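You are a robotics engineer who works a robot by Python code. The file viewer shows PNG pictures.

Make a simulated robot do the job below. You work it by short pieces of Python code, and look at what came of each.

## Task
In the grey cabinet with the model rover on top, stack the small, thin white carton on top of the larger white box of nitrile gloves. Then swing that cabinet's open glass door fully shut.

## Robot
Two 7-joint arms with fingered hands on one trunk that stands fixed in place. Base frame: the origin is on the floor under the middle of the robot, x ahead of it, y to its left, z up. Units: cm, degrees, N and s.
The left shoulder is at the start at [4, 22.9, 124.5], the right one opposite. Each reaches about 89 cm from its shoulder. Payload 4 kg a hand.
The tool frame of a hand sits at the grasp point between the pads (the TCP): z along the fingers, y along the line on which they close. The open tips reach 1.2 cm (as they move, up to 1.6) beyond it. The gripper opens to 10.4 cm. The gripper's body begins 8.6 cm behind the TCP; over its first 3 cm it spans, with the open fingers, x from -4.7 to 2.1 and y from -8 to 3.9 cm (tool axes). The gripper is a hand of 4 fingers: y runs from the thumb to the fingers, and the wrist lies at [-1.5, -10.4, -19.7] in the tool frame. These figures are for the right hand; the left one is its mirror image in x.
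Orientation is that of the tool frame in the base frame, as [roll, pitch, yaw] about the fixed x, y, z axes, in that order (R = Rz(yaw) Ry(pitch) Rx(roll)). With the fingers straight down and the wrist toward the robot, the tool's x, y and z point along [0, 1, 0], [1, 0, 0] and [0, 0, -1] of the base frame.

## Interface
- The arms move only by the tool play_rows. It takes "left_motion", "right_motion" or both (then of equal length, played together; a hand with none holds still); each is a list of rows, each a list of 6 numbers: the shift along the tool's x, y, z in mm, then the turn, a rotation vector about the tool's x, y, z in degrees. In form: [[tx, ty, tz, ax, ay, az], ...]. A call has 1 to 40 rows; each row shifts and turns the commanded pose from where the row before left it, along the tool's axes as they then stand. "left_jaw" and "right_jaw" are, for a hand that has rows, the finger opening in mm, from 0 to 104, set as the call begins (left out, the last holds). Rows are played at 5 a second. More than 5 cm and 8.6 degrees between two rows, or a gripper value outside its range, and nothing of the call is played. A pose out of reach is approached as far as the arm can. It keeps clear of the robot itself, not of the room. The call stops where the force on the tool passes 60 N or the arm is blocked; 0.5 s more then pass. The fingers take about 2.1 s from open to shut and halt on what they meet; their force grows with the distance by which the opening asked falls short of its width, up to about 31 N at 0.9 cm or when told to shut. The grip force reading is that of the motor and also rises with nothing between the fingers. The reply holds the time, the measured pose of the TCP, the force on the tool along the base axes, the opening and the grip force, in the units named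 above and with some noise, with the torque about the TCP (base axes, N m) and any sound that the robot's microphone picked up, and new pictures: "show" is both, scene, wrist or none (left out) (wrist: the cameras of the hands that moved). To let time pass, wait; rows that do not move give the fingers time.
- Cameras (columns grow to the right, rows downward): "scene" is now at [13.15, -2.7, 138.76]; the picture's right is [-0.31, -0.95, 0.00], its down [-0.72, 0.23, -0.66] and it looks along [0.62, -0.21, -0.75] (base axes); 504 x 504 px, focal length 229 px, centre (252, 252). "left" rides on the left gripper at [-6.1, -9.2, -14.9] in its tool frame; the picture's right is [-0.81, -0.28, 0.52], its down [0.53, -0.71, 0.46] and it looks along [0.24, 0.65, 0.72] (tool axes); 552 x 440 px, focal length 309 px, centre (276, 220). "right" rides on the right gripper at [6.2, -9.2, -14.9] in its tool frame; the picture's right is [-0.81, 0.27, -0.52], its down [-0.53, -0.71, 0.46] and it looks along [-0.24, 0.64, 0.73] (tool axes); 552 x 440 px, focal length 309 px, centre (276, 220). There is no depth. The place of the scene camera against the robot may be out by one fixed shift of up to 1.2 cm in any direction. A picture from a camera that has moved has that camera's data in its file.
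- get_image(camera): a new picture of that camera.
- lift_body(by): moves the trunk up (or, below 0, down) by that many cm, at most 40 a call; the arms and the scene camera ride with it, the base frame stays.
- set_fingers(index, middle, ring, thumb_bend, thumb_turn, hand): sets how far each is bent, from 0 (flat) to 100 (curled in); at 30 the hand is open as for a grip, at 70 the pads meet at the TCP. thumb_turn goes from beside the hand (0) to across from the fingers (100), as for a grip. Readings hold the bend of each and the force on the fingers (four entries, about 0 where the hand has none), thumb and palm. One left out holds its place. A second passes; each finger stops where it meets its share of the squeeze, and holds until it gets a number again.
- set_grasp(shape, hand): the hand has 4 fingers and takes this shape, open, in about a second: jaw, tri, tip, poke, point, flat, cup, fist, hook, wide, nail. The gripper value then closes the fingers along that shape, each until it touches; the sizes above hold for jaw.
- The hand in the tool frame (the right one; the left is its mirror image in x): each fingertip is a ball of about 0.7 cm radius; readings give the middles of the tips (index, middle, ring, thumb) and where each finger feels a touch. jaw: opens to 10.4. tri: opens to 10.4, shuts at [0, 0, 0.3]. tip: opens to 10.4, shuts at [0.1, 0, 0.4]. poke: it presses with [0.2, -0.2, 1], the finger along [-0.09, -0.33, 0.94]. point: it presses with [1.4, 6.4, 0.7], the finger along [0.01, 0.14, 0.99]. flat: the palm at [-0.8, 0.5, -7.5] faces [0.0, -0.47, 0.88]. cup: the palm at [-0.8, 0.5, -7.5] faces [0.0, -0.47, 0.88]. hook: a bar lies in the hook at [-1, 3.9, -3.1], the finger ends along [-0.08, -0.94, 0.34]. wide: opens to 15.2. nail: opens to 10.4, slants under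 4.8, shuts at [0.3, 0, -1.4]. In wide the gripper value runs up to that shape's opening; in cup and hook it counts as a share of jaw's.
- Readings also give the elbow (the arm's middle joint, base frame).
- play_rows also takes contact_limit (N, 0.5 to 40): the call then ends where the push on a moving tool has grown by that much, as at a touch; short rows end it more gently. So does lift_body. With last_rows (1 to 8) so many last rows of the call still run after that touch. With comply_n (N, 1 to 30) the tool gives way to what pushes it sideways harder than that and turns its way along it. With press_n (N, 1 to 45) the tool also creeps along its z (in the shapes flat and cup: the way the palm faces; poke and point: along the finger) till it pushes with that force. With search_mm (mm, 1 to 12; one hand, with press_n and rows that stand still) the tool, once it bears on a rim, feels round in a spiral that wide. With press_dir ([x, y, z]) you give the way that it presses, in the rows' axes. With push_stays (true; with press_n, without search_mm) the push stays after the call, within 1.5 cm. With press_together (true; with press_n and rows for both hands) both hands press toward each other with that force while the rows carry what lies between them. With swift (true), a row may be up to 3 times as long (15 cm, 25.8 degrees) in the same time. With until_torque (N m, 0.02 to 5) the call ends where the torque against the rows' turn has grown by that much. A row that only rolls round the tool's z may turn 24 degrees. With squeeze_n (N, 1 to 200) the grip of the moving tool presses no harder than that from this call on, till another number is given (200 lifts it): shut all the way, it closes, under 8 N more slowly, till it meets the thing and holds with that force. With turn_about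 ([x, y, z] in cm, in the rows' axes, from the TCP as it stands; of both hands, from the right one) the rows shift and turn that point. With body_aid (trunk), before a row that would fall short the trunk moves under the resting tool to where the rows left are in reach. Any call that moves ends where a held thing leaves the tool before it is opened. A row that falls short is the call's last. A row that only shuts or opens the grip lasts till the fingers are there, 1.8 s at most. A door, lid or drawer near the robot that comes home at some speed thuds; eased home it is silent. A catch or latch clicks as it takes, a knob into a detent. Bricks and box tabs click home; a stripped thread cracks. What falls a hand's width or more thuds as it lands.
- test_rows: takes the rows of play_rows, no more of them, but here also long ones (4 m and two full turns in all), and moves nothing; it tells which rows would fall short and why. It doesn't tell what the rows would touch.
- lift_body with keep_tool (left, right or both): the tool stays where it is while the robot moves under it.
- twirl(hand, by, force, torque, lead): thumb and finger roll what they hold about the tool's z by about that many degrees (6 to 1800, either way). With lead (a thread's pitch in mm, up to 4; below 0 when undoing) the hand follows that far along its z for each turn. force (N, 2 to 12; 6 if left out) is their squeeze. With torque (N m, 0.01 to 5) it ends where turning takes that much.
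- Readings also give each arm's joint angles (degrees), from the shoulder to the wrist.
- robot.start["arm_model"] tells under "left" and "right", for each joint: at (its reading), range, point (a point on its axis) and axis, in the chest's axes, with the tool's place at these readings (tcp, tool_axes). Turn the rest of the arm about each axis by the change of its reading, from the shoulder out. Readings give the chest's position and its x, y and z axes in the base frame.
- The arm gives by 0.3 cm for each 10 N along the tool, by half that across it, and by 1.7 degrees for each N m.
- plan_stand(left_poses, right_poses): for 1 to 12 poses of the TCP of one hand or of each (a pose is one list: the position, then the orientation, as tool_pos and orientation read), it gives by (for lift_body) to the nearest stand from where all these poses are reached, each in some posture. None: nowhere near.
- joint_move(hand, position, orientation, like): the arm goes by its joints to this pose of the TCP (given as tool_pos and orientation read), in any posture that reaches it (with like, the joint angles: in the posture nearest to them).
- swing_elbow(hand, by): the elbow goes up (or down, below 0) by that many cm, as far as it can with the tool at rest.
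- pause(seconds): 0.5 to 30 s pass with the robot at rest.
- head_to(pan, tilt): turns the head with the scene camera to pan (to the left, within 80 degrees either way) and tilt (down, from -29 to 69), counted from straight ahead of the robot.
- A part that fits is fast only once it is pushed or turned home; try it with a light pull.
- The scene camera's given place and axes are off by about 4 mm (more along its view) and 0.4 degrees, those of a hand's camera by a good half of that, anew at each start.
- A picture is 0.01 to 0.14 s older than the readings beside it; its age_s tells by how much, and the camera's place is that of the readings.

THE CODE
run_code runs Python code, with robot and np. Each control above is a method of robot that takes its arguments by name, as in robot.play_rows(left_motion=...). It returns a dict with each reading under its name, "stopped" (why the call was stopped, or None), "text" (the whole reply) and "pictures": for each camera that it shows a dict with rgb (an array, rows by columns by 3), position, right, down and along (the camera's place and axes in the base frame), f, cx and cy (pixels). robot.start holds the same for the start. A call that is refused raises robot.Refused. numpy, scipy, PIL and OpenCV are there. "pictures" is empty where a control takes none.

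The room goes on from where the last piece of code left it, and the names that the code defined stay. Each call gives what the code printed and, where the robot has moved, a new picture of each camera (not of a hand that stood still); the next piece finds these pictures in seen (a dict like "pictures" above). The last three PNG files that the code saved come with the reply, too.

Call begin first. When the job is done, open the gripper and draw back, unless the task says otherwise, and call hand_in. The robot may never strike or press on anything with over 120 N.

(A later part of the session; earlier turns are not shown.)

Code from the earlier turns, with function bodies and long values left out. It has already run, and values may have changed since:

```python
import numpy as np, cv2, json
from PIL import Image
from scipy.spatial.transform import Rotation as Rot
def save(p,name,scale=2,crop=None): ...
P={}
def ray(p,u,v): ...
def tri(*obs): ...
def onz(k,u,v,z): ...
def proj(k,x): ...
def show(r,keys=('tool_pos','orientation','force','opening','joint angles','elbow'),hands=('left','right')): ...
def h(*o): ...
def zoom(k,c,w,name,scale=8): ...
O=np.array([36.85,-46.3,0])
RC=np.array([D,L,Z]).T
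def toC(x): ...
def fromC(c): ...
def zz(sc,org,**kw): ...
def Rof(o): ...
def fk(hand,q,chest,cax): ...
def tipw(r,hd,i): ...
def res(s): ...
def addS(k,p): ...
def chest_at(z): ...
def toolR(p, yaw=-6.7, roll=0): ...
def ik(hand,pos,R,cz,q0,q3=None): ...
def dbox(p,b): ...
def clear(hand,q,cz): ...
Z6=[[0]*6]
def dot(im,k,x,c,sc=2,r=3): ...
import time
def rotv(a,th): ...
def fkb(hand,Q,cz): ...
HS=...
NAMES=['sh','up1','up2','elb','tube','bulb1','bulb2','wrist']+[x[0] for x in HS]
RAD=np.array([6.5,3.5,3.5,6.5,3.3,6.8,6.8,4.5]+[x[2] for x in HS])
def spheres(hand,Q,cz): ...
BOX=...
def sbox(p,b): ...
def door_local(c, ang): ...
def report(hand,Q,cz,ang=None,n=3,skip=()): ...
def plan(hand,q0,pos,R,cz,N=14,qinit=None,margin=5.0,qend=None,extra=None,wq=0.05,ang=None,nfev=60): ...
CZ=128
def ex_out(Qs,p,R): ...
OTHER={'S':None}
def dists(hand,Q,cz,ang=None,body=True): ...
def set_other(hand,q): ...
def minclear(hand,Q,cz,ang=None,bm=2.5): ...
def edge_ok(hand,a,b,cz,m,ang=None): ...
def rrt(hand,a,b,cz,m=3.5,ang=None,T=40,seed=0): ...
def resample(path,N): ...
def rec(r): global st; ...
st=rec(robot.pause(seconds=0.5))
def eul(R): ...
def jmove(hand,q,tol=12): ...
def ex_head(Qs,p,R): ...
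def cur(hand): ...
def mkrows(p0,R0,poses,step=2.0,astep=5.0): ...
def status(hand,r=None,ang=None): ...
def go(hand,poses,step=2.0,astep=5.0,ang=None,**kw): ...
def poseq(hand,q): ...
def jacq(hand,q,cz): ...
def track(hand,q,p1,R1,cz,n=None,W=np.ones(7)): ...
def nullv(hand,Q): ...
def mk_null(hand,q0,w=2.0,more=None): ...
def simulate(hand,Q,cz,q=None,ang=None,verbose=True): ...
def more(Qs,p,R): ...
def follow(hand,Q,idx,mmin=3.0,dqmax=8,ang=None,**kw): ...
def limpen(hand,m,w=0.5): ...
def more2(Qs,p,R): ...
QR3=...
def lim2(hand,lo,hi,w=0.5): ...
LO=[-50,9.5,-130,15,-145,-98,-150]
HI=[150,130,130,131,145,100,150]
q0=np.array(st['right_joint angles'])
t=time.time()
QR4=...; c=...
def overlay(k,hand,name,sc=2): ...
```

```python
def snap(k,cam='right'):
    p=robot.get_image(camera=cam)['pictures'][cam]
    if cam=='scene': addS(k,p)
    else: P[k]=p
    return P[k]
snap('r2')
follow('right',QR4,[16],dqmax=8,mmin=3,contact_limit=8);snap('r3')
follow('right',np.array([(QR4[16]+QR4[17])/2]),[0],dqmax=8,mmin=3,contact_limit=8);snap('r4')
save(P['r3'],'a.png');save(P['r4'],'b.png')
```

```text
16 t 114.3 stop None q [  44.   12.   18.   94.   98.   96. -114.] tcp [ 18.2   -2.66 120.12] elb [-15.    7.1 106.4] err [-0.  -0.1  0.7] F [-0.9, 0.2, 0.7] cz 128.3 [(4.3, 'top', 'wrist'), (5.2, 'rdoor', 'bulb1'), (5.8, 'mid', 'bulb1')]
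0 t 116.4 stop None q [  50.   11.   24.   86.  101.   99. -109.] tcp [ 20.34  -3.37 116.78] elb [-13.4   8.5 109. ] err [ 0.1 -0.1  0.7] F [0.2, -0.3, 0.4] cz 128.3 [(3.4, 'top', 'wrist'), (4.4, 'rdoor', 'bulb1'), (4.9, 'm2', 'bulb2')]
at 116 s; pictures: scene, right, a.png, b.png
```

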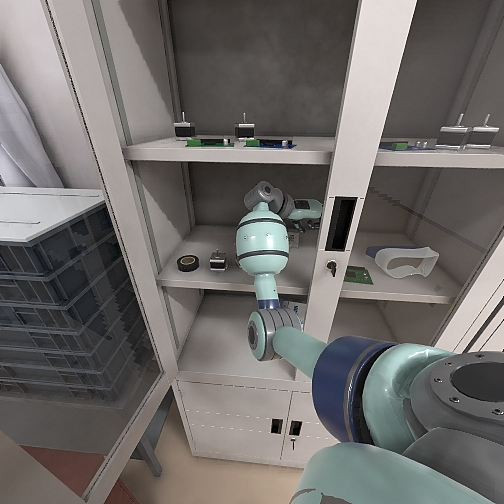

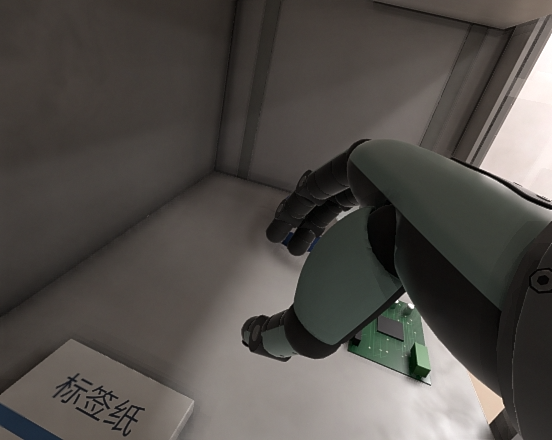

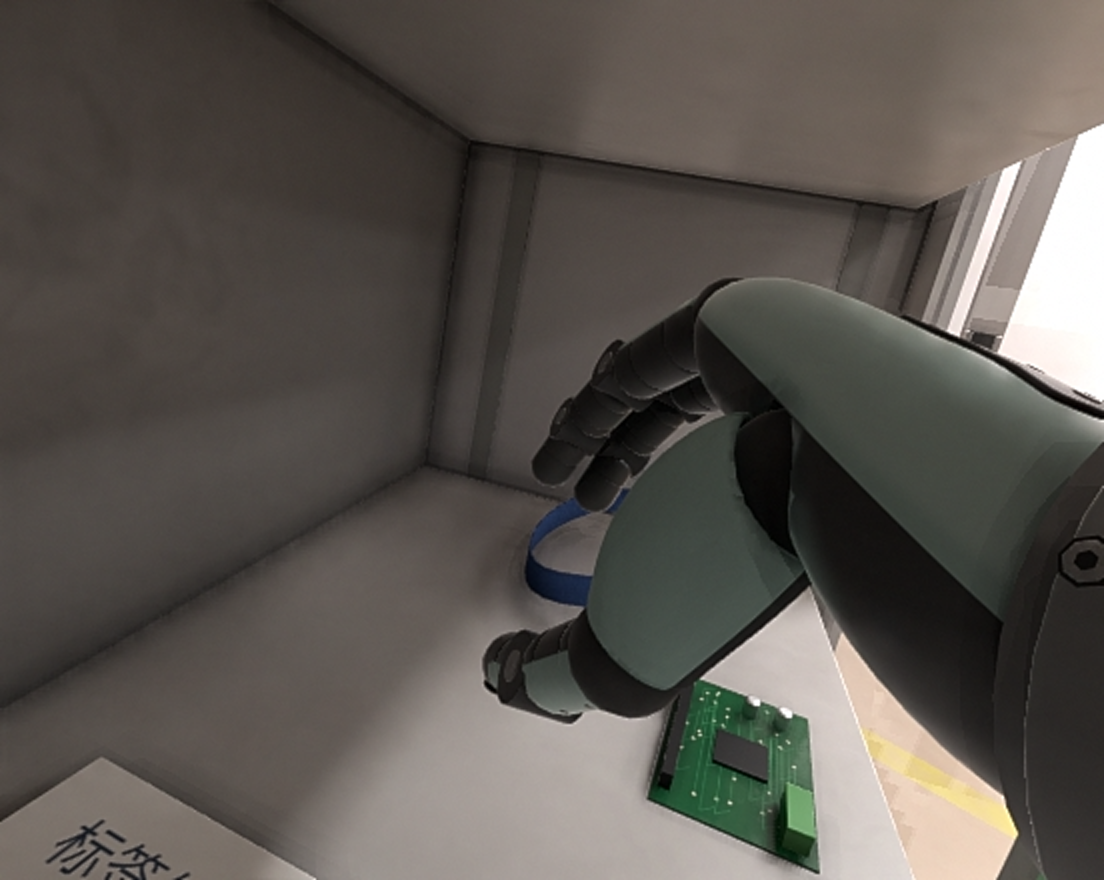

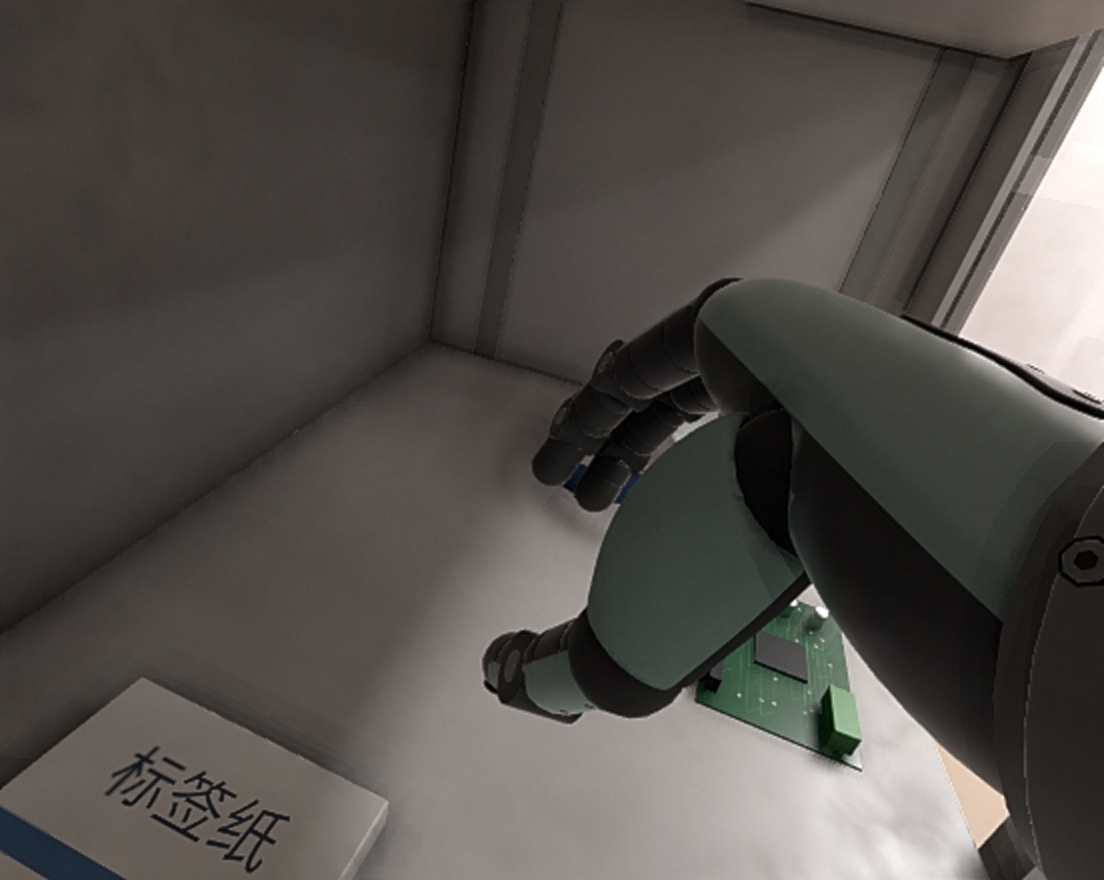

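```python
m=h(('r2',181,835),('r3',103,757),('r4',143,678));print('BR',toC(m[0]),m[1])
for z in [108.4,108.8]: print(z,'BR',toC(onz('r4',143/2,678/2,z)),'FR',toC(onz('r4',388/2,801/2,z)))
m=h(('r2',490,588),('r3',427,463),('r4',431,340));print('shelf back right',toC(m[0]),m[1])
m=h(('r3',648,797),('r4',695,700));print('pcb',toC(m[0]),m[1])
m=h(('r3',818,872),('r4',862,770));print('pcb',toC(m[0]),m[1])
m=h(('r2',525,303),('r3',472,141));print('under top',toC(m[0]),m[1])
q0=np.array(st['right_joint angles'])
for i,(p1,R1) in enumerate([(fromC([27.9,2.4,111.3]),toolR(70)),(fromC([27.9,2.4,108.3]),toolR(70))]):
    T=track('right',q0,p1,R1,128.3);report('right',T[::4],128.3,n=4);q0=T[-1];report('right',q0,128.3,n=5)
```

```text
BR [ 32.36  -1.13 108.77] [0.03, 0.07, 0.04]
108.4 BR [ 32.63  -1.42 108.4 ] FR [ 23.14  -0.26 108.4 ]
108.8 BR [ 32.36  -1.16 108.8 ] FR [ 2.307e+01 -3.000e-02  1.088e+02]
shelf back right [ 37.97 -41.25 107.96] [0.13, 0.12, 0.02]
pcb [ 12.96  -9.31 107.29] [0.03, 0.03]
pcb [  6.15  -8.1  107.62] [0.05, 0.05]
under top [ 39.02 -43.61 138.12] [0.01, 0.01]
0 [  50   11   24   86  101   99 -109] tcp [ 20.5  -3.4 117.5] elb [-13.   8. 109.] [(3.4, 'top', 'wrist'), (4.4, 'rdoor', 'bulb1'), (4.9, 'm2', 'bulb2'), (6.2, 'topobj', 'wrist')]
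1 [  56   11   27   76  103  100 -102] tcp [ 22.8  -1.6 115.6] elb [-12.  10. 112.] [(3.2, 'top', 'wrist'), (4.2, 'm2', 'bulb2'), (5.3, 'rdoor', 'bulb1'), (6.0, 'topobj', 'wrist')]
2 [ 61  12  30  66 106 101 -95] tcp [ 25.    0.2 113.7] elb [-11.  10. 115.] [(3.1, 'top', 'wrist'), (4.0, 'm2', 'bulb1'), (4.7, 'mid', 'tipt'), (5.8, 'rdoor', 'bulb1')]
3 [ 68  14  34  53 109 100 -86] tcp [ 27.3   2.  111.8] elb [ -9.  10. 118.] [(3.3, 'top', 'wrist'), (3.4, 'mid', 'tipt'), (4.3, 'm2', 'bulb1'), (6.1, 'topobj', 'wrist')]
0 [ 69  15  34  49 109 100 -84] tcp [ 27.9   2.4 111.3] elb [ -9.  10. 119.] [(3.0, 'mid', 'tipt'), (3.4, 'top', 'wrist'), (4.5, 'm2', 'bulb1'), (6.2, 'topobj', 'wrist'), (6.4, 'rdoor', 'elb')]
0 [ 69  15  34  49 109 100 -84] tcp [ 27.9   2.4 111.3] elb [ -9.  10. 119.] [(3.0, 'mid', 'tipt'), (3.4, 'top', 'wrist'), (4.5, 'm2', 'bulb1'), (6.2, 'topobj', 'wrist')]
1 [ 67  14  35  49 110  98 -82] tcp [ 27.9   2.4 108.3] elb [ -9.   9. 118.] [(0.0, 'mid', 'tipt'), (2.4, 'm2', 'bulb1'), (6.1, 'm1', 'bulb1'), (6.2, 'rdoor', 'bulb1')]
0 [ 67  14  35  49 110  98 -82] tcp [ 27.9   2.4 108.3] elb [ -9.   9. 118.] [(0.0, 'mid', 'tipt'), (2.4, 'm2', 'bulb1'), (6.1, 'm1', 'bulb1'), (6.2, 'rdoor', 'bulb1'), (6.4, 'top', 'wrist')]
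at 116 s; pictures: none, as the robot has not moved
```

```python
r=rec(robot.swing_elbow(hand='right',by=1.2));status('right')
p0,R0=cur('right');p1=fromC([28.0,2.35,111.0]);R1=toolR(72,-6.9)
T=track('right',st['right_joint angles'],p1,R1,128.3);report('right',T[[0,len(T)//2,-1]],128.3,n=4)
rv=Rot.from_matrix(R0.T@R1).as_rotvec()
r=go('right',[((p0+p1)/2-[0,0,0.4],R0@Rot.from_rotvec(rv/2).as_matrix())],contact_limit=6,right_jaw=84);snap('r5')
if not r['stopped']:
    r=go('right',[(p1,R1)],contact_limit=6);snap('r6')
save(P['r5'],'a.png');save(P['r6'],'b.png');print(st['right_fingertips'],st['right_opening'])
```

```text
t 117.4 stop None q [  53.    6.   31.   86.   94.   92. -110.] tcp [ 20.29  -3.49 116.59] elb [-14.6  11.5 110. ] err [ 0.1 -0.1  0.8] F [0.2, -0.2, 0.0] cz 128.35 [(3.6, 'top', 'wrist'), (5.1, 'm2', 'bulb2'), (5.9, 'rdoor', 'bulb1')]
0 [  53    6   31   86   94   92 -110] tcp [ 20.4  -3.5 117.3] elb [-15.  12. 110.] [(3.7, 'top', 'wrist'), (5.0, 'm2', 'bulb2'), (5.9, 'rdoor', 'bulb1'), (6.5, 'topobj', 'wrist')]
1 [ 63   8  37  67  97  96 -97] tcp [ 24.5  -0.3 113.9] elb [-12.  12. 115.] [(3.2, 'top', 'wrist'), (4.3, 'm2', 'bulb1'), (4.8, 'mid', 'tipt'), (6.0, 'topobj', 'wrist')]
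2 [ 73  14  42  45 102  97 -84] tcp [ 28.    2.4 111. ] elb [ -9.  10. 121.] [(2.7, 'mid', 'tipt'), (3.4, 'top', 'wrist'), (5.1, 'm2', 'bulb1'), (6.2, 'topobj', 'wrist')]
t 120.2 stop None q [ 63.   8.  37.  69.  97.  95. -98.] tcp [ 24.37  -0.7  113.51] elb [-11.8  12.1 115. ] err [0.2 0.  0.8] F [-0.4, -0.1, -0.2] cz 128.35 [(3.1, 'top', 'wrist'), (4.5, 'm2', 'bulb1'), (5.2, 'mid', 'tipt')]
t 122.7 stop None q [ 74.  13.  42.  46. 101.  97. -84.] tcp [ 27.84   2.4  111.03] elb [ -8.6  10.5 121.3] err [0.2 0.  0.8] F [0.6, -0.8, 0.5] cz 128.35 [(2.5, 'top', 'wrist'), (3.5, 'mid', 'tipf'), (5.3, 'topobj', 'wrist')]
[[0.84, 4.91, 0.51], [-0.92, 4.9, 0.38], [-2.51, -0.67, -5.52], [0.05, -5.01, 0.34]] 8.31
at 123 s; pictures: scene, right, a.png, b.png
```

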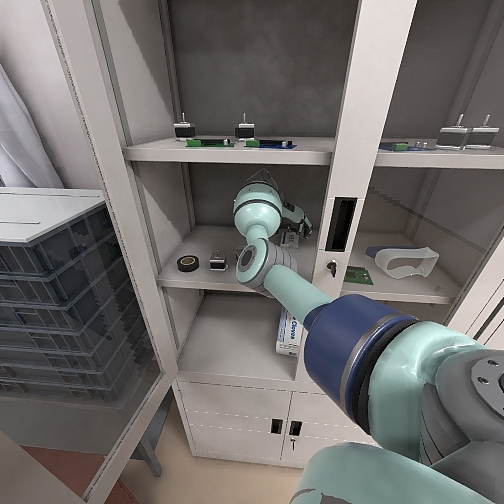

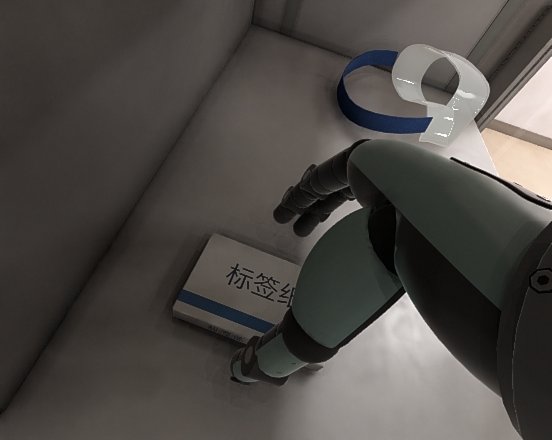

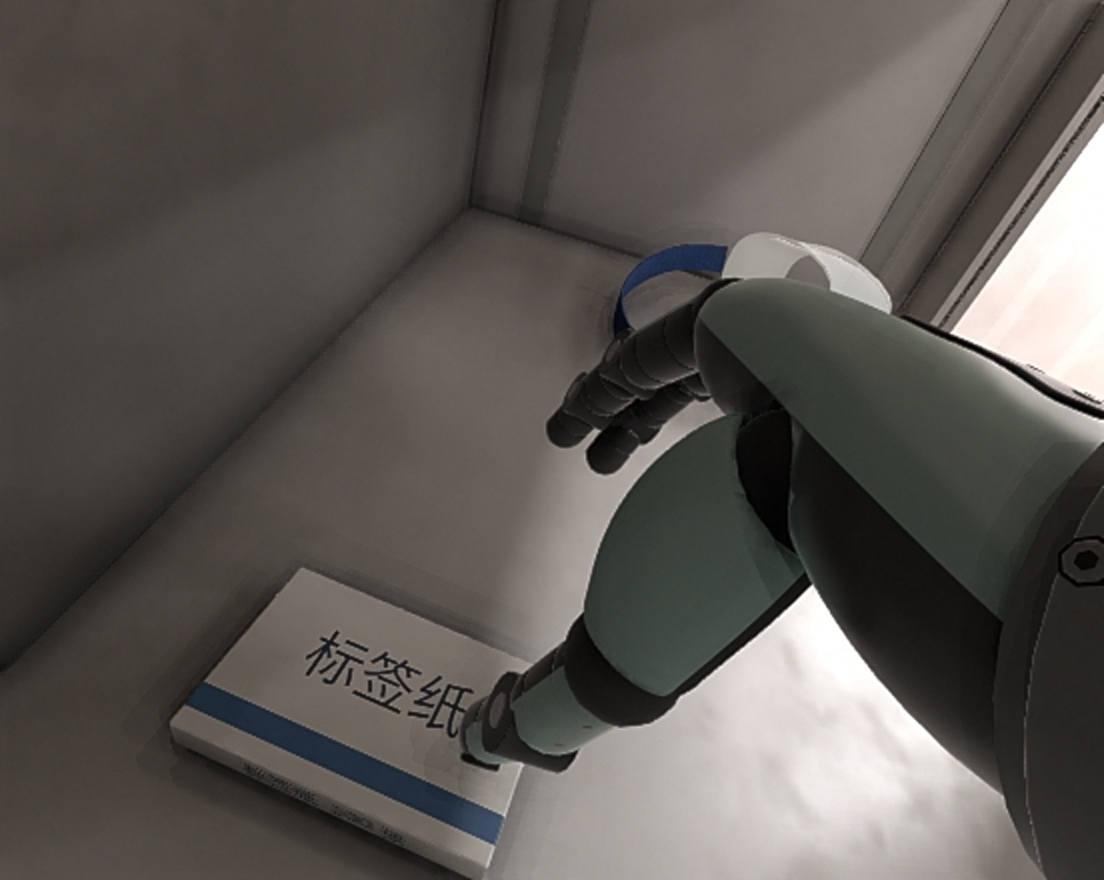

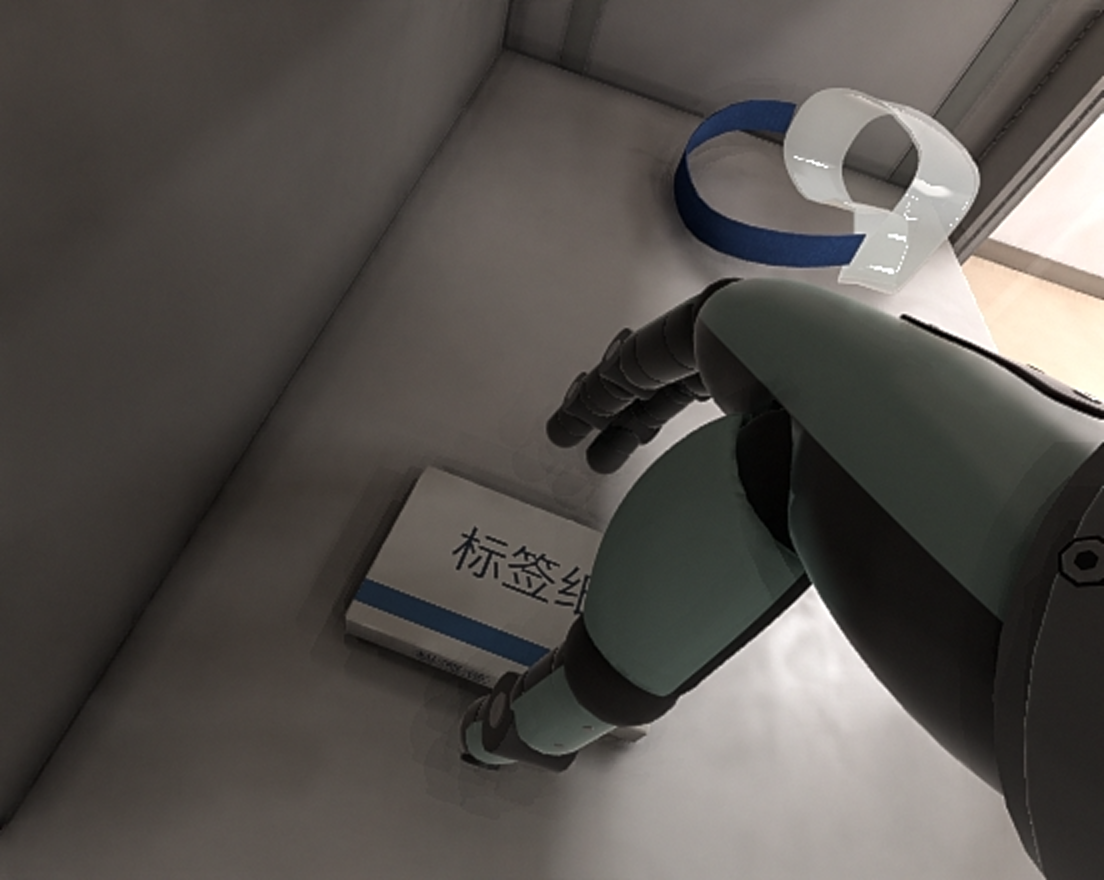

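```python
m=h(('r2',181,835),('r3',103,757),('r4',143,678),('r5',302,567),('r6',428,465));print('BR',toC(m[0]),m[1])
m=h(('r5',170,722),('r6',346,617));print('BL',toC(m[0]),m[1])
m=h(('r5',173,742),('r6',347,635));print('BLb',toC(m[0]),m[1])
for k,u,v in [('r5',170,722),('r6',346,617),('r5',487,869),('r6',646,730),('r5',302,567),('r6',428,465)]:print(k,toC(onz(k,u/2,v/2,108.8)))
bl=onz('r6',346/2,617/2,108.8)
for t in [1.0,1.2,1.4,1.6,1.8]: print(t,proj('r6',bl-[0,0,t])*2,proj('r5',onz('r5',85,361,108.8)-[0,0,t])*2)
def bright(k,c,w,sc=8,g=2.5):
    im=zoom(k,c,w,None,sc).astype(float);return np.clip(im*g,0,255).astype(np.uint8)
Image.fromarray(np.hstack([bright('r5',(95,365),30),bright('r6',(183,312),30)])).save('a.png')
```

```text
BR [ 32.36  -1.15 108.79] [0.01, 0.1, 0.01, 0.08, 0.02]
BL [ 33.02   4.79 109.01] [0.05, 0.05]
BLb [ 32.9    5.02 108.33] [0.08, 0.08]
r5 [ 33.11   4.66 108.8 ]
r6 [ 33.05   4.77 108.8 ]
r5 [ 23.74   5.82 108.8 ]
r6 [ 23.77   5.83 108.8 ]
r5 [ 32.39  -1.23 108.8 ]
r6 [ 32.33  -1.13 108.8 ]
1.0 [346.29437545 629.74212828] [175.53862621 738.66126042]
1.2 [346.36887694 632.13623155] [176.63504796 741.8165973 ]
1.4 [346.44217955 634.49180918] [177.71613699 744.9278089 ]
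1.6 [346.514312   636.80978367] [178.78221269 747.9958144 ]
1.8 [346.58530209 639.0910483 ] [179.83358564 751.02150761]
None r5 origin 65 335 scale 8
None r6 origin 153 282 scale 8
at 123 s; pictures: a.png
```

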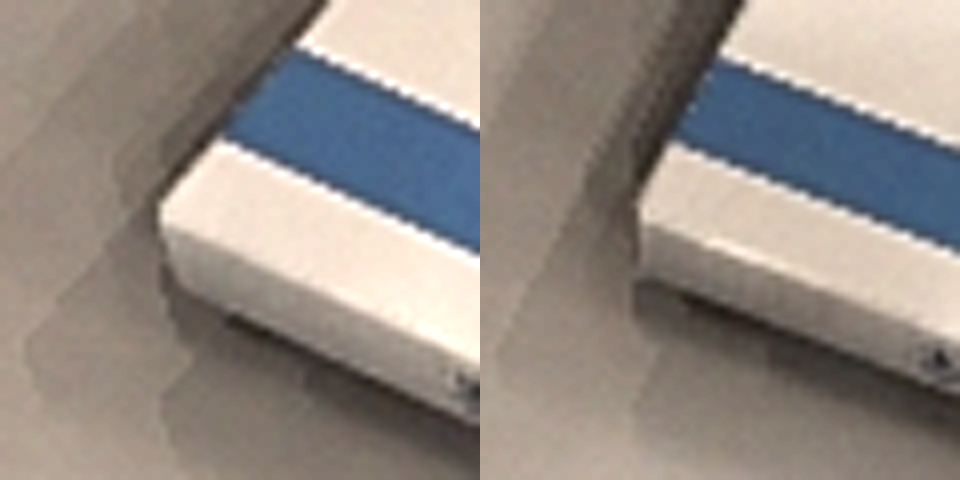

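```python
RG=toolR(77,-6.8)
T=track('right',st['right_joint angles'],fromC([28.05,2.34,109.5]),RG,128.3);report('right',T[[-1]],128.3,n=5)
r=go('right',[(fromC([28.05,2.34,109.6]),RG)],step=0.7,astep=2,contact_limit=4);snap('r7');save(P['r7'],'a.png')
print(st['right_finger forces'],st['right_fingertips'])
```

```text
0 [ 76  17  43  35 101  98 -82] tcp [ 28.    2.3 109.5] elb [ -7.   9. 123.] [(1.2, 'mid', 'tipt'), (3.8, 'top', 'bulb2'), (4.9, 'back', 'cam'), (4.9, 'rdoor', 'elb'), (5.6, 'm2', 'bulb1')]
t 123.7 stop None q [ 78.  17.  43.  34. 101.  98. -81.] tcp [ 28.23   2.29 109.56] elb [ -7.3   8.6 123.7] err [0.1 0.1 0.9] F [-0.2, -0.2, 0.3] cz 128.35 [(2.1, 'mid', 'tipf'), (2.9, 'top', 'bulb2'), (4.8, 'back', 'cam')]
[0.0, 0.0, 0.0, 0.1, 0.1, 0.0] [[0.84, 4.91, 0.51], [-0.92, 4.9, 0.38], [-2.51, -0.67, -5.52], [0.05, -5.01, 0.34]]
at 124 s; pictures: scene, right, a.png
```

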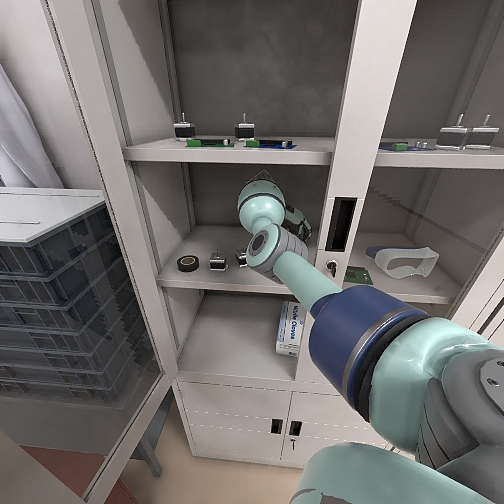

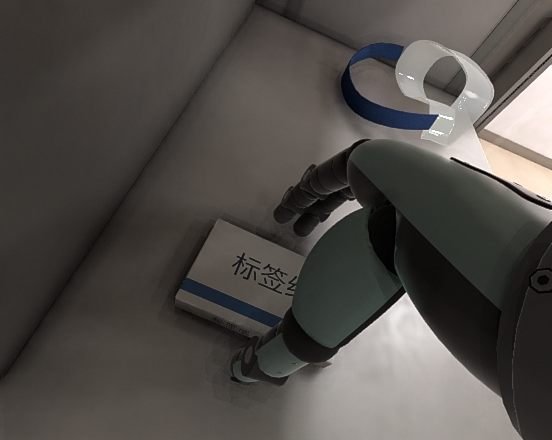

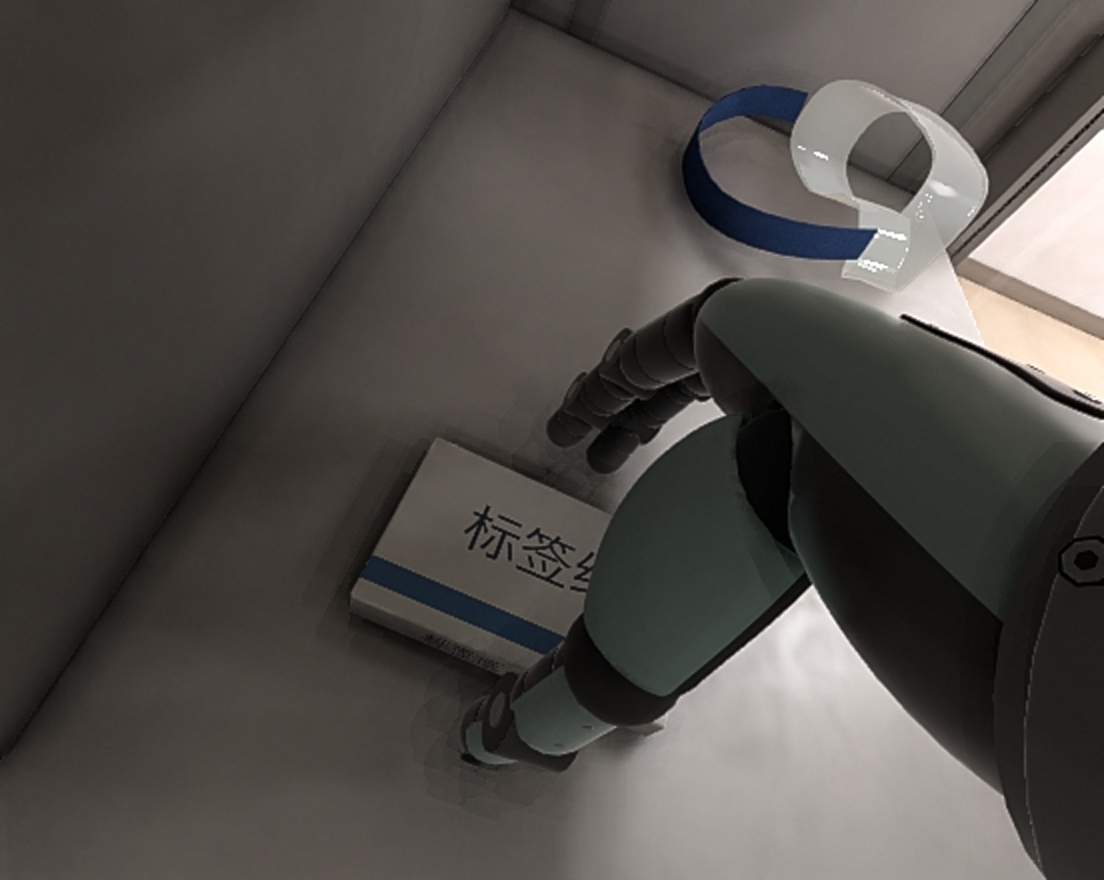

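```python
def shift(hand,dC,step=0.5,**kw):
    p,R=cur(hand);return go(hand,[(p+RC@np.array(dC,float),R)],step=step,**kw)
r=shift('right',[-0.15,0,-1.8],step=0.12,contact_limit=2.5)
print(st['right_finger forces'],st['right_fingertips']);print(r['text'][:200])
print([toC(tipw(st,'right',i)) for i in (0,1,3)])
snap('r8');save(P['r8'],'a.png')
```

```text
t 125.8 stop stopped in row 8 (right hand): the force on the tool changed by as much as was asked; the commanded pose now lies on the row's line, as far along as the tool got q [ 77.  17.  44.  34. 101.  98. -81.] tcp [ 28.05   2.3  108.87] elb [ -7.3   8.6 123.4] err [ 0.2 -0.   1. ] F [-0.5, 0.1, -0.2] cz 128.41 [(1.6, 'mid', 'tipf'), (3.3, 'top', 'bulb2'), (4.7, 'rdoor', 'elb')]
[0.0, 0.9, 0.0, 0.0, 0.0, 0.1] [[0.84, 4.91, 0.51], [-0.92, 4.9, 0.38], [-2.51, -0.67, -5.52], [0.05, -5.01, 0.34]]
time_s: 125.8
left_tool_pos: [55.83, 21.83, 124.98]
left_orientation: [-30.1, 17.7, -124.0]
left_force: [0.5, -0.3, -0.7]
left_wrist_torque: [0.01, 0.0, -0.01]
left_opening: 10.38
left_gripper_force: 
[array([ 28.36,  -2.69, 108.56]), array([ 26.63,  -2.46, 108.3 ]), array([ 28.8 ,   7.26, 108.55])]
at 126 s; pictures: scene, right, a.png
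```

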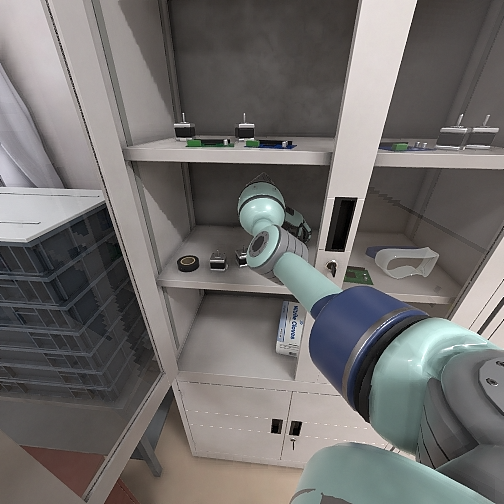

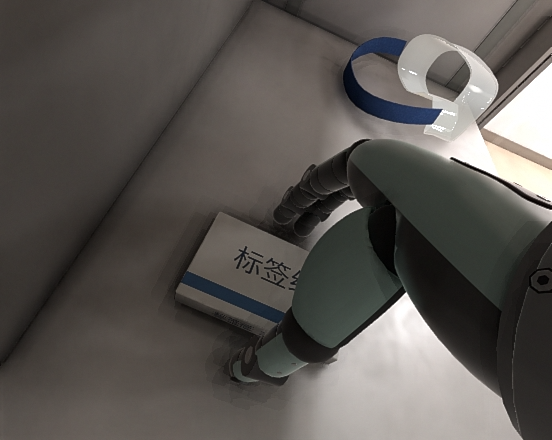

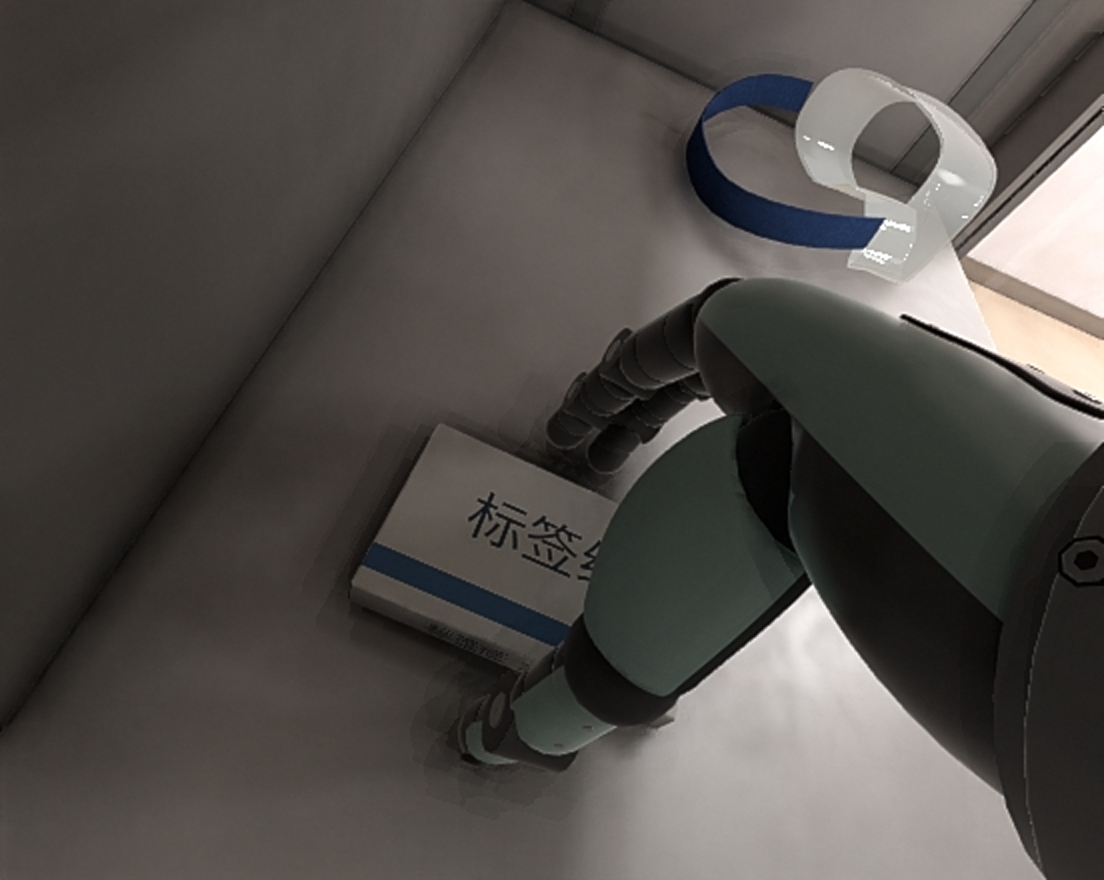

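```python
r=rec(robot.play_rows(right_motion=Z6*4,right_jaw=66));status('right');print(st['right_finger forces'],st['right_fingertips'],st['right_opening'])
if st['right_finger forces'][1]<0.4:
    r=shift('right',[0,0,-0.3],step=0.06,contact_limit=2);print(st['right_finger forces'])
r=rec(robot.play_rows(right_motion=Z6*8,right_jaw=0,squeeze_n=9));status('right');print(st['right_finger forces'],st['right_fingertips'],st['right_opening'],st['right_gripper_force'])
print(r['text'][r['text'].find('right_tool_pos'):])
print([toC(tipw(st,'right',i)) for i in (0,1,3)])
snap('r9');save(P['r9'],'a.png')
```

```text
t 127.5 stop None q [ 77.  17.  44.  34. 101.  98. -81.] tcp [ 28.06   2.32 108.88] elb [ -7.3   8.6 123.4] err [ 0.2 -0.   1. ] F [0.3, 0.5, 0.8] cz 128.41 [(1.6, 'mid', 'tipf'), (3.3, 'top', 'bulb2'), (4.7, 'rdoor', 'elb')]
[0.0, 1.3, 0.1, 0.0, 0.1, 0.0] [[0.88, 4.0, 0.36], [-0.97, 3.98, 0.39], [-2.51, -0.67, -5.52], [0.03, -4.07, 0.29]] 6.68
t 129.7 stop None q [ 77.  17.  44.  34. 101.  98. -81.] tcp [ 28.07   2.28 108.86] elb [ -7.3   8.6 123.4] err [0.3 0.1 1. ] F [-0.1, -1.4, 0.3] cz 128.41 [(1.5, 'mid', 'tipf'), (3.3, 'top', 'bulb2'), (4.8, 'back', 'cam')]
[4.7, 4.2, 0.0, 0.0, 8.4, 0.0] [[1.0, 3.39, 0.34], [-0.86, 3.43, 0.45], [-2.43, -0.47, -6.52], [-0.03, -3.59, 0.28]] 5.46 9.3
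right_tool_pos: [58.5, -64.31, 108.86]
right_orientation: [-179.9, -12.8, -51.7]
right_force: [-0.1, -1.4, 0.3]
right_mean force: [-0.12, -0.21, 0.77]
right_wrist_torque: [-0.03, 0.02, -0.01]
right_opening: 5.46
right_gripper_force: 9.3
right_shape: tri
right_bend: [49.0, 49.0, 100.0, 49.0, 100.0]
right_finger forces: [4.7, 4.2, 0.0, 0.0, 8.4, 0.0]
right_fingertips: [[1.0, 3.39, 0.34], [-0.86, 3.43, 0.45], [-2.43, -0.47, -6.52], [-0.03, -3.59, 0.28]]
right_touch: [[0.93, 2.99, 0.41], [-0.89, 2.96, 0.36], -, [-0.01, -3.09, 0.27]]
right_joint angles: [77.2, 17.1, 43.7, 34.0, 101.2, 98.1, -80.7]
right_elbow: [35.94, -35.01, 123.08]
right joints allow a turn about the tool's z of: [0.0, -90.0]
trunk travel left (down, up): [-48.8, 1.9]
chest position: [1.74, -0.01, 128.41]
chest axes: [[0.9999, 0.0, -0.0135], [0.0, 1.0, -0.0001], [0.0135, 0.0001, 0.9999]]
head pan, tilt: [-40.0, 30.0]
[array([ 28.68,  -1.22, 108.74]), array([ 26.9 ,  -1.03, 108.22]), array([ 28.56,   5.84, 108.59])]
at 130 s; pictures: scene, right, a.png
```

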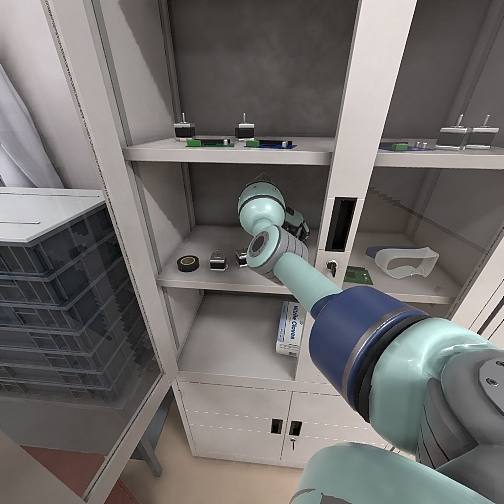

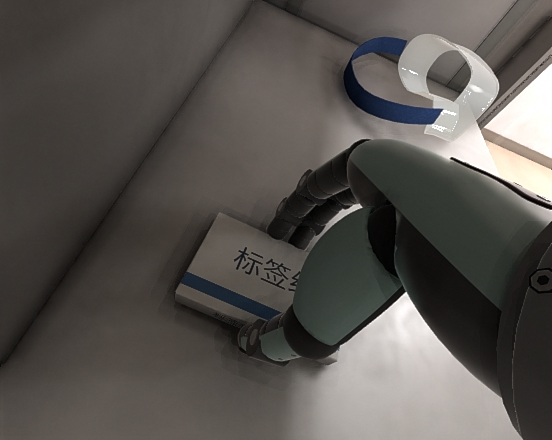

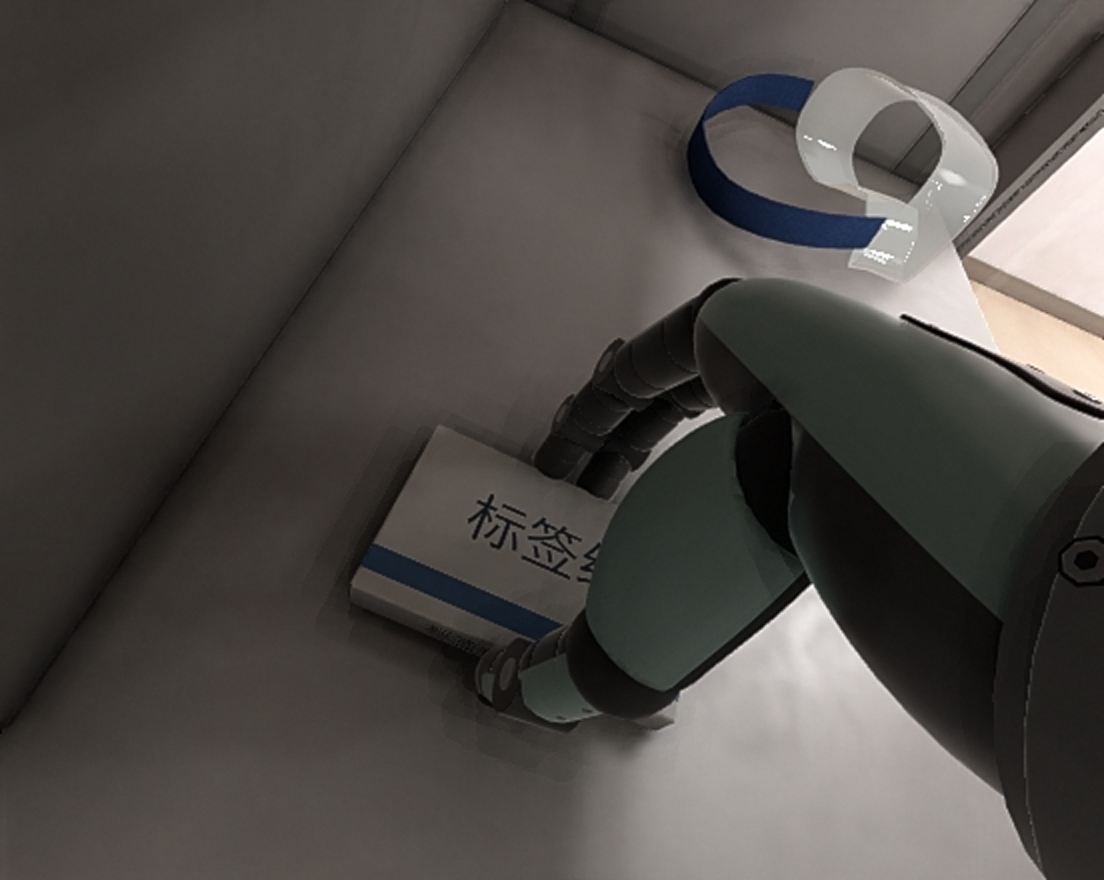

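```python
GRASP=(cur('right'),np.array(st['right_joint angles']))
r=shift('right',[-0.3,0,1.3],step=0.3)
r=rec(robot.pause(seconds=1.0))
def grip(): print('grip',st['right_finger forces'],st['right_opening'],st.get('right_touch'),st.get('right_mean force'))
grip();snap('r10');save(P['r10'],'a.png')
```

```text
t 131.5 stop None q [ 77.  16.  43.  37. 101.  99. -84.] tcp [ 27.75   2.26 110.29] elb [ -7.5   9.1 123.5] err [0.2 0.  1. ] F [0.0, 0.8, 0.7] cz 128.41 [(2.4, 'top', 'bulb2'), (2.9, 'mid', 'tipf'), (5.2, 'back', 'cam')]
grip [4.6, 3.9, 0.0, 0.0, 8.5, 0.0] 5.41 [[0.97, 2.9, 0.35], [-0.78, 2.88, 0.44], None, [-0.02, -3.05, 0.27]] [-0.27, 0.07, -0.15]
at 132 s; pictures: scene, right, a.png
```

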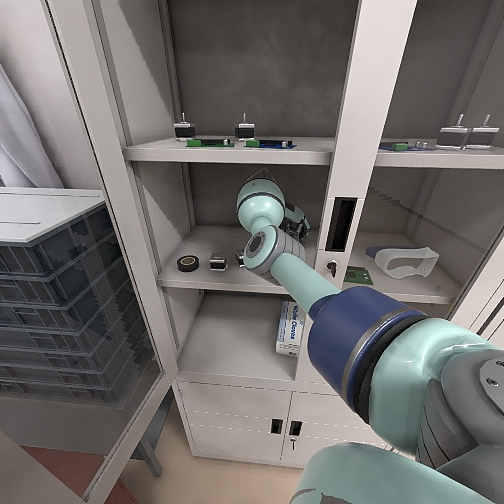

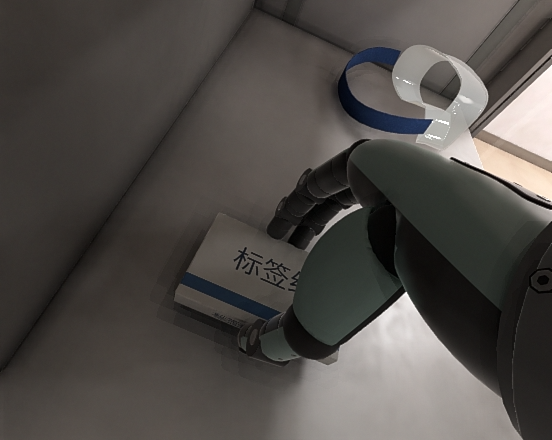

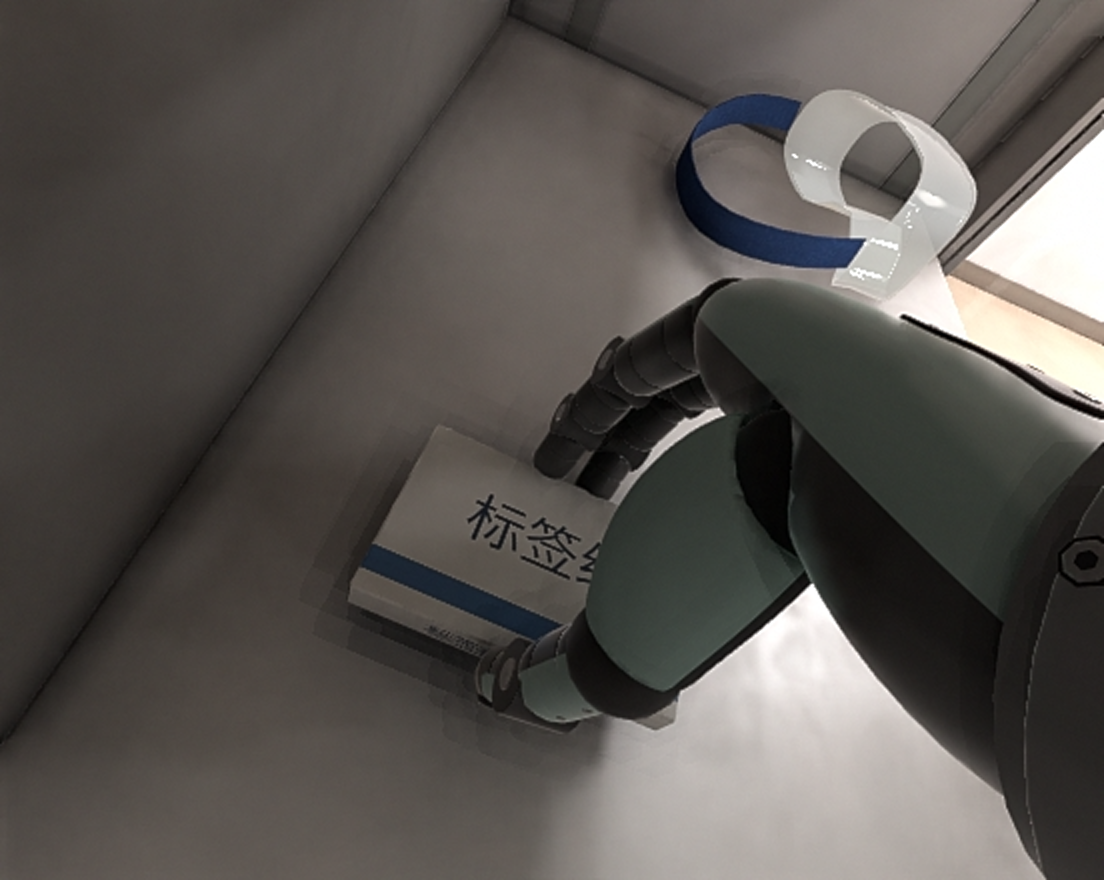

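```python
HS0=list(HS)
def set_model(hs):
    global HS,NAMES,RAD
    HS=hs;NAMES=['sh','up1','up2','elb','tube','bulb1','bulb2','wrist']+[x[0] for x in HS]
    RAD=np.array([6.5,3.5,3.5,6.5,3.3,6.8,6.8,4.5]+[x[2] for x in HS])
    set_other(OTHER['hand'],st[OTHER['hand']+'_joint angles'])
fT=np.array([0.974,0,0.225]);cT=np.array([-0.1,0,0.45])
HSC=HS0[:5]+[('fing',[-0.6,3.6,-3.6],2.6),('thumb',[0,-4.2,-4],1.8)]+[('cart%d'%i,list(cT+fT*a+[0,b,0]),1.3) for i,(a,b) in enumerate([(4,2.2),(4,-2.2),(-4,2.2),(-4,-2.2)])]+[('tipf',[0,3.5,0.3],1.0),('tipt',[0,-3.6,0.3],0.9)]
set_model(HSC)
OFFX=np.array([3.2,0,-0.7])   # model stood 0.7 to 1.0 cm too high in these postures
BOX['mid'][1][2]=107.5
for k in ['m1','m2']: BOX[k][1][2]=114.1
CZ=st['chest position'][2]
q0=np.array(st['right_joint angles'])
lp=lim2('right',[-50,9.5,-130,15,-145,-98,-150],[150,130,130,131,145,101,150],0.6)
def outside(Qs,p,R):
    S,_,_=spheres('right',Qs[:,-1],CZ);c=(S-O)@RC
    return np.concatenate([np.maximum(0,c[...,0]+RAD+2.5)*2,lp(Qs)],1)
Qi=resample(np.vstack([q0,QR4[6:18][::-1]]),14)
t=time.time()
QX,c=plan('right',q0,None,None,CZ,N=14,qinit=Qi[1:],margin=5.5,nfev=70,wq=0.06,extra=mk_null('right',q0,1.5,outside))
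print(c,time.time()-t);report('right',QX,CZ);print(simulate('right',QX,CZ))
print([ (cz,minclear('right',QX[-1],cz).round(1)) for cz in range(128,90,-4)])
```

```text
33.025863475046016 9.355082511901855
0 [ 77  16  43  37 101  99 -84] tcp [ 27.8   2.4 110.5] elb [ -8.   9. 123.] [(1.2, 'mid', 'cart2'), (3.1, 'top', 'bulb2'), (5.3, 'back', 'cam')]
1 [ 70  18  27  44  84  99 -95] tcp [ 26.4  -5.4 118.9] elb [ -8.   8. 119.] [(3.8, 'm2', 'bulb1'), (4.3, 'top', 'wrist'), (4.8, 'rdoor', 'elb')]
2 [  64   17   29   59   83  101 -107] tcp [ 22.4  -8.  119.4] elb [ -9.   8. 116.] [(3.5, 'top', 'wrist'), (3.8, 'm2', 'bulb1'), (4.3, 'rdoor', 'bulb1')]
3 [  50    9   24   87   83   96 -113] tcp [ 17.   -5.6 120.8] elb [-14.  10. 108.] [(4.4, 'm2', 'bulb2'), (4.6, 'top', 'wrist'), (5.3, 'mid', 'bulb1')]
4 [  44    9   20   96   88   86 -115] tcp [ 17.7  -4.1 123.4] elb [-16.   8. 105.] [(5.0, 'mid', 'bulb1'), (5.3, 'rdoor', 'palm'), (5.3, 'top', 'wrist')]
5 [  41    9   19  100   94   80 -115] tcp [ 18.7  -2.4 124. ] elb [-17.   8. 104.] [(5.1, 'mid', 'bulb1'), (5.3, 'top', 'knuck'), (5.4, 'rdoor', 'palm')]
6 [  36    9   16  104   95   75 -115] tcp [ 18.3   0.3 124.4] elb [-19.   6. 102.] [(5.3, 'mid', 'bulb1'), (5.3, 'top', 'knuck'), (5.5, 'rdoor', 'palm')]
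7 [  31    9   11  107   92   72 -113] tcp [ 16.6   2.7 124.9] elb [-20.   5. 100.] [(5.3, 'mid', 'bulb2'), (5.4, 'top', 'knuck'), (5.6, 'rdoor', 'palm')]
8 [  27    9    7  109   87   71 -110] tcp [ 14.3   5.2 125.3] elb [-22.   3.  99.] [(5.5, 'rdoor', 'knuck'), (5.5, 'top', 'fing'), (5.7, 'm1', 'cam')]
9 [  24    9    2  111   80   72 -107] tcp [ 11.2   7.6 125.6] elb [-23.   2.  98.] [(5.5, 'top', 'fing'), (5.6, 'm1', 'cam'), (6.2, 'rdoor', 'cart2')]
10 [  20    9   -4  113   74   73 -105] tcp [  7.6   9.6 125.8] elb [-24.   1.  97.] [(5.5, 'rdoor', 'cart2'), (5.6, 'top', 'fing'), (7.1, 'm1', 'cam')]
11 [  17    9   -8  116   68   75 -103] tcp [  3.7  10.4 126.1] elb [-26.   0.  96.] [(5.8, 'rdoor', 'cart2'), (6.1, 'top', 'fing'), (8.6, 'chest', 'elb')]
12 [  15    9  -11  119   62   78 -102] tcp [-1.000e-01  1.000e+01  1.266e+02] elb [-27.  -1.  96.] [(5.6, 'top', 'cart0'), (5.8, 'rdoor', 'cart2'), (7.7, 'chest', 'elb')]
13 [  13    9  -13  123   57   81 -101] tcp [ -3.7   9.  127.4] elb [-28.  -1.  95.] [(6.0, 'top', 'cart0'), (7.0, 'rdoor', 'cart2'), (7.1, 'chest', 'elb')]
14 [  12    9  -15  126   52   83 -100] tcp [ -7.2   7.8 128.6] elb [-28.  -2.  95.] [(6.8, 'chest', 'elb'), (8.2, 'top', 'cart0'), (8.5, 'rdoor', 'cart3')]
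1 [0. 0. 0.] 1.2 | 2 [0. 0. 0.] 3.5 | 3 [0.1 0.1 0. ] 3.4 | 4 [0.1 0.2 0. ] 4.4 | 5 [0.1 0.3 0. ] 5.1 | 6 [0.1 0.4 0. ] 5.2 | 7 [ 0.1  0.4 -0. ] 5.3 | 8 [ 0.1  0.4 -0. ] 5.4 | 9 [ 0.   0.4 -0.1] 5.5 | 10 [ 0.   0.5 -0.1] 5.5 | 11 [-0.   0.5 -0.1] 5.4 | 12 [-0.1  0.5 -0.1] 5.6 | 13 [-0.1  0.5 -0.1] 5.5 | 14 [-0.1  0.5 -0.1] 6.0 | 
1.231055161196292
[(128, array([8.4])), (124, array([8.5])), (120, array([8.4])), (116, array([8.4])), (112, array([6.9])), (108, array([5.1])), (104, array([5.])), (100, array([6.])), (96, array([8.])), (92, array([8.5]))]
at 132 s; pictures: none, as the robot has not moved
```

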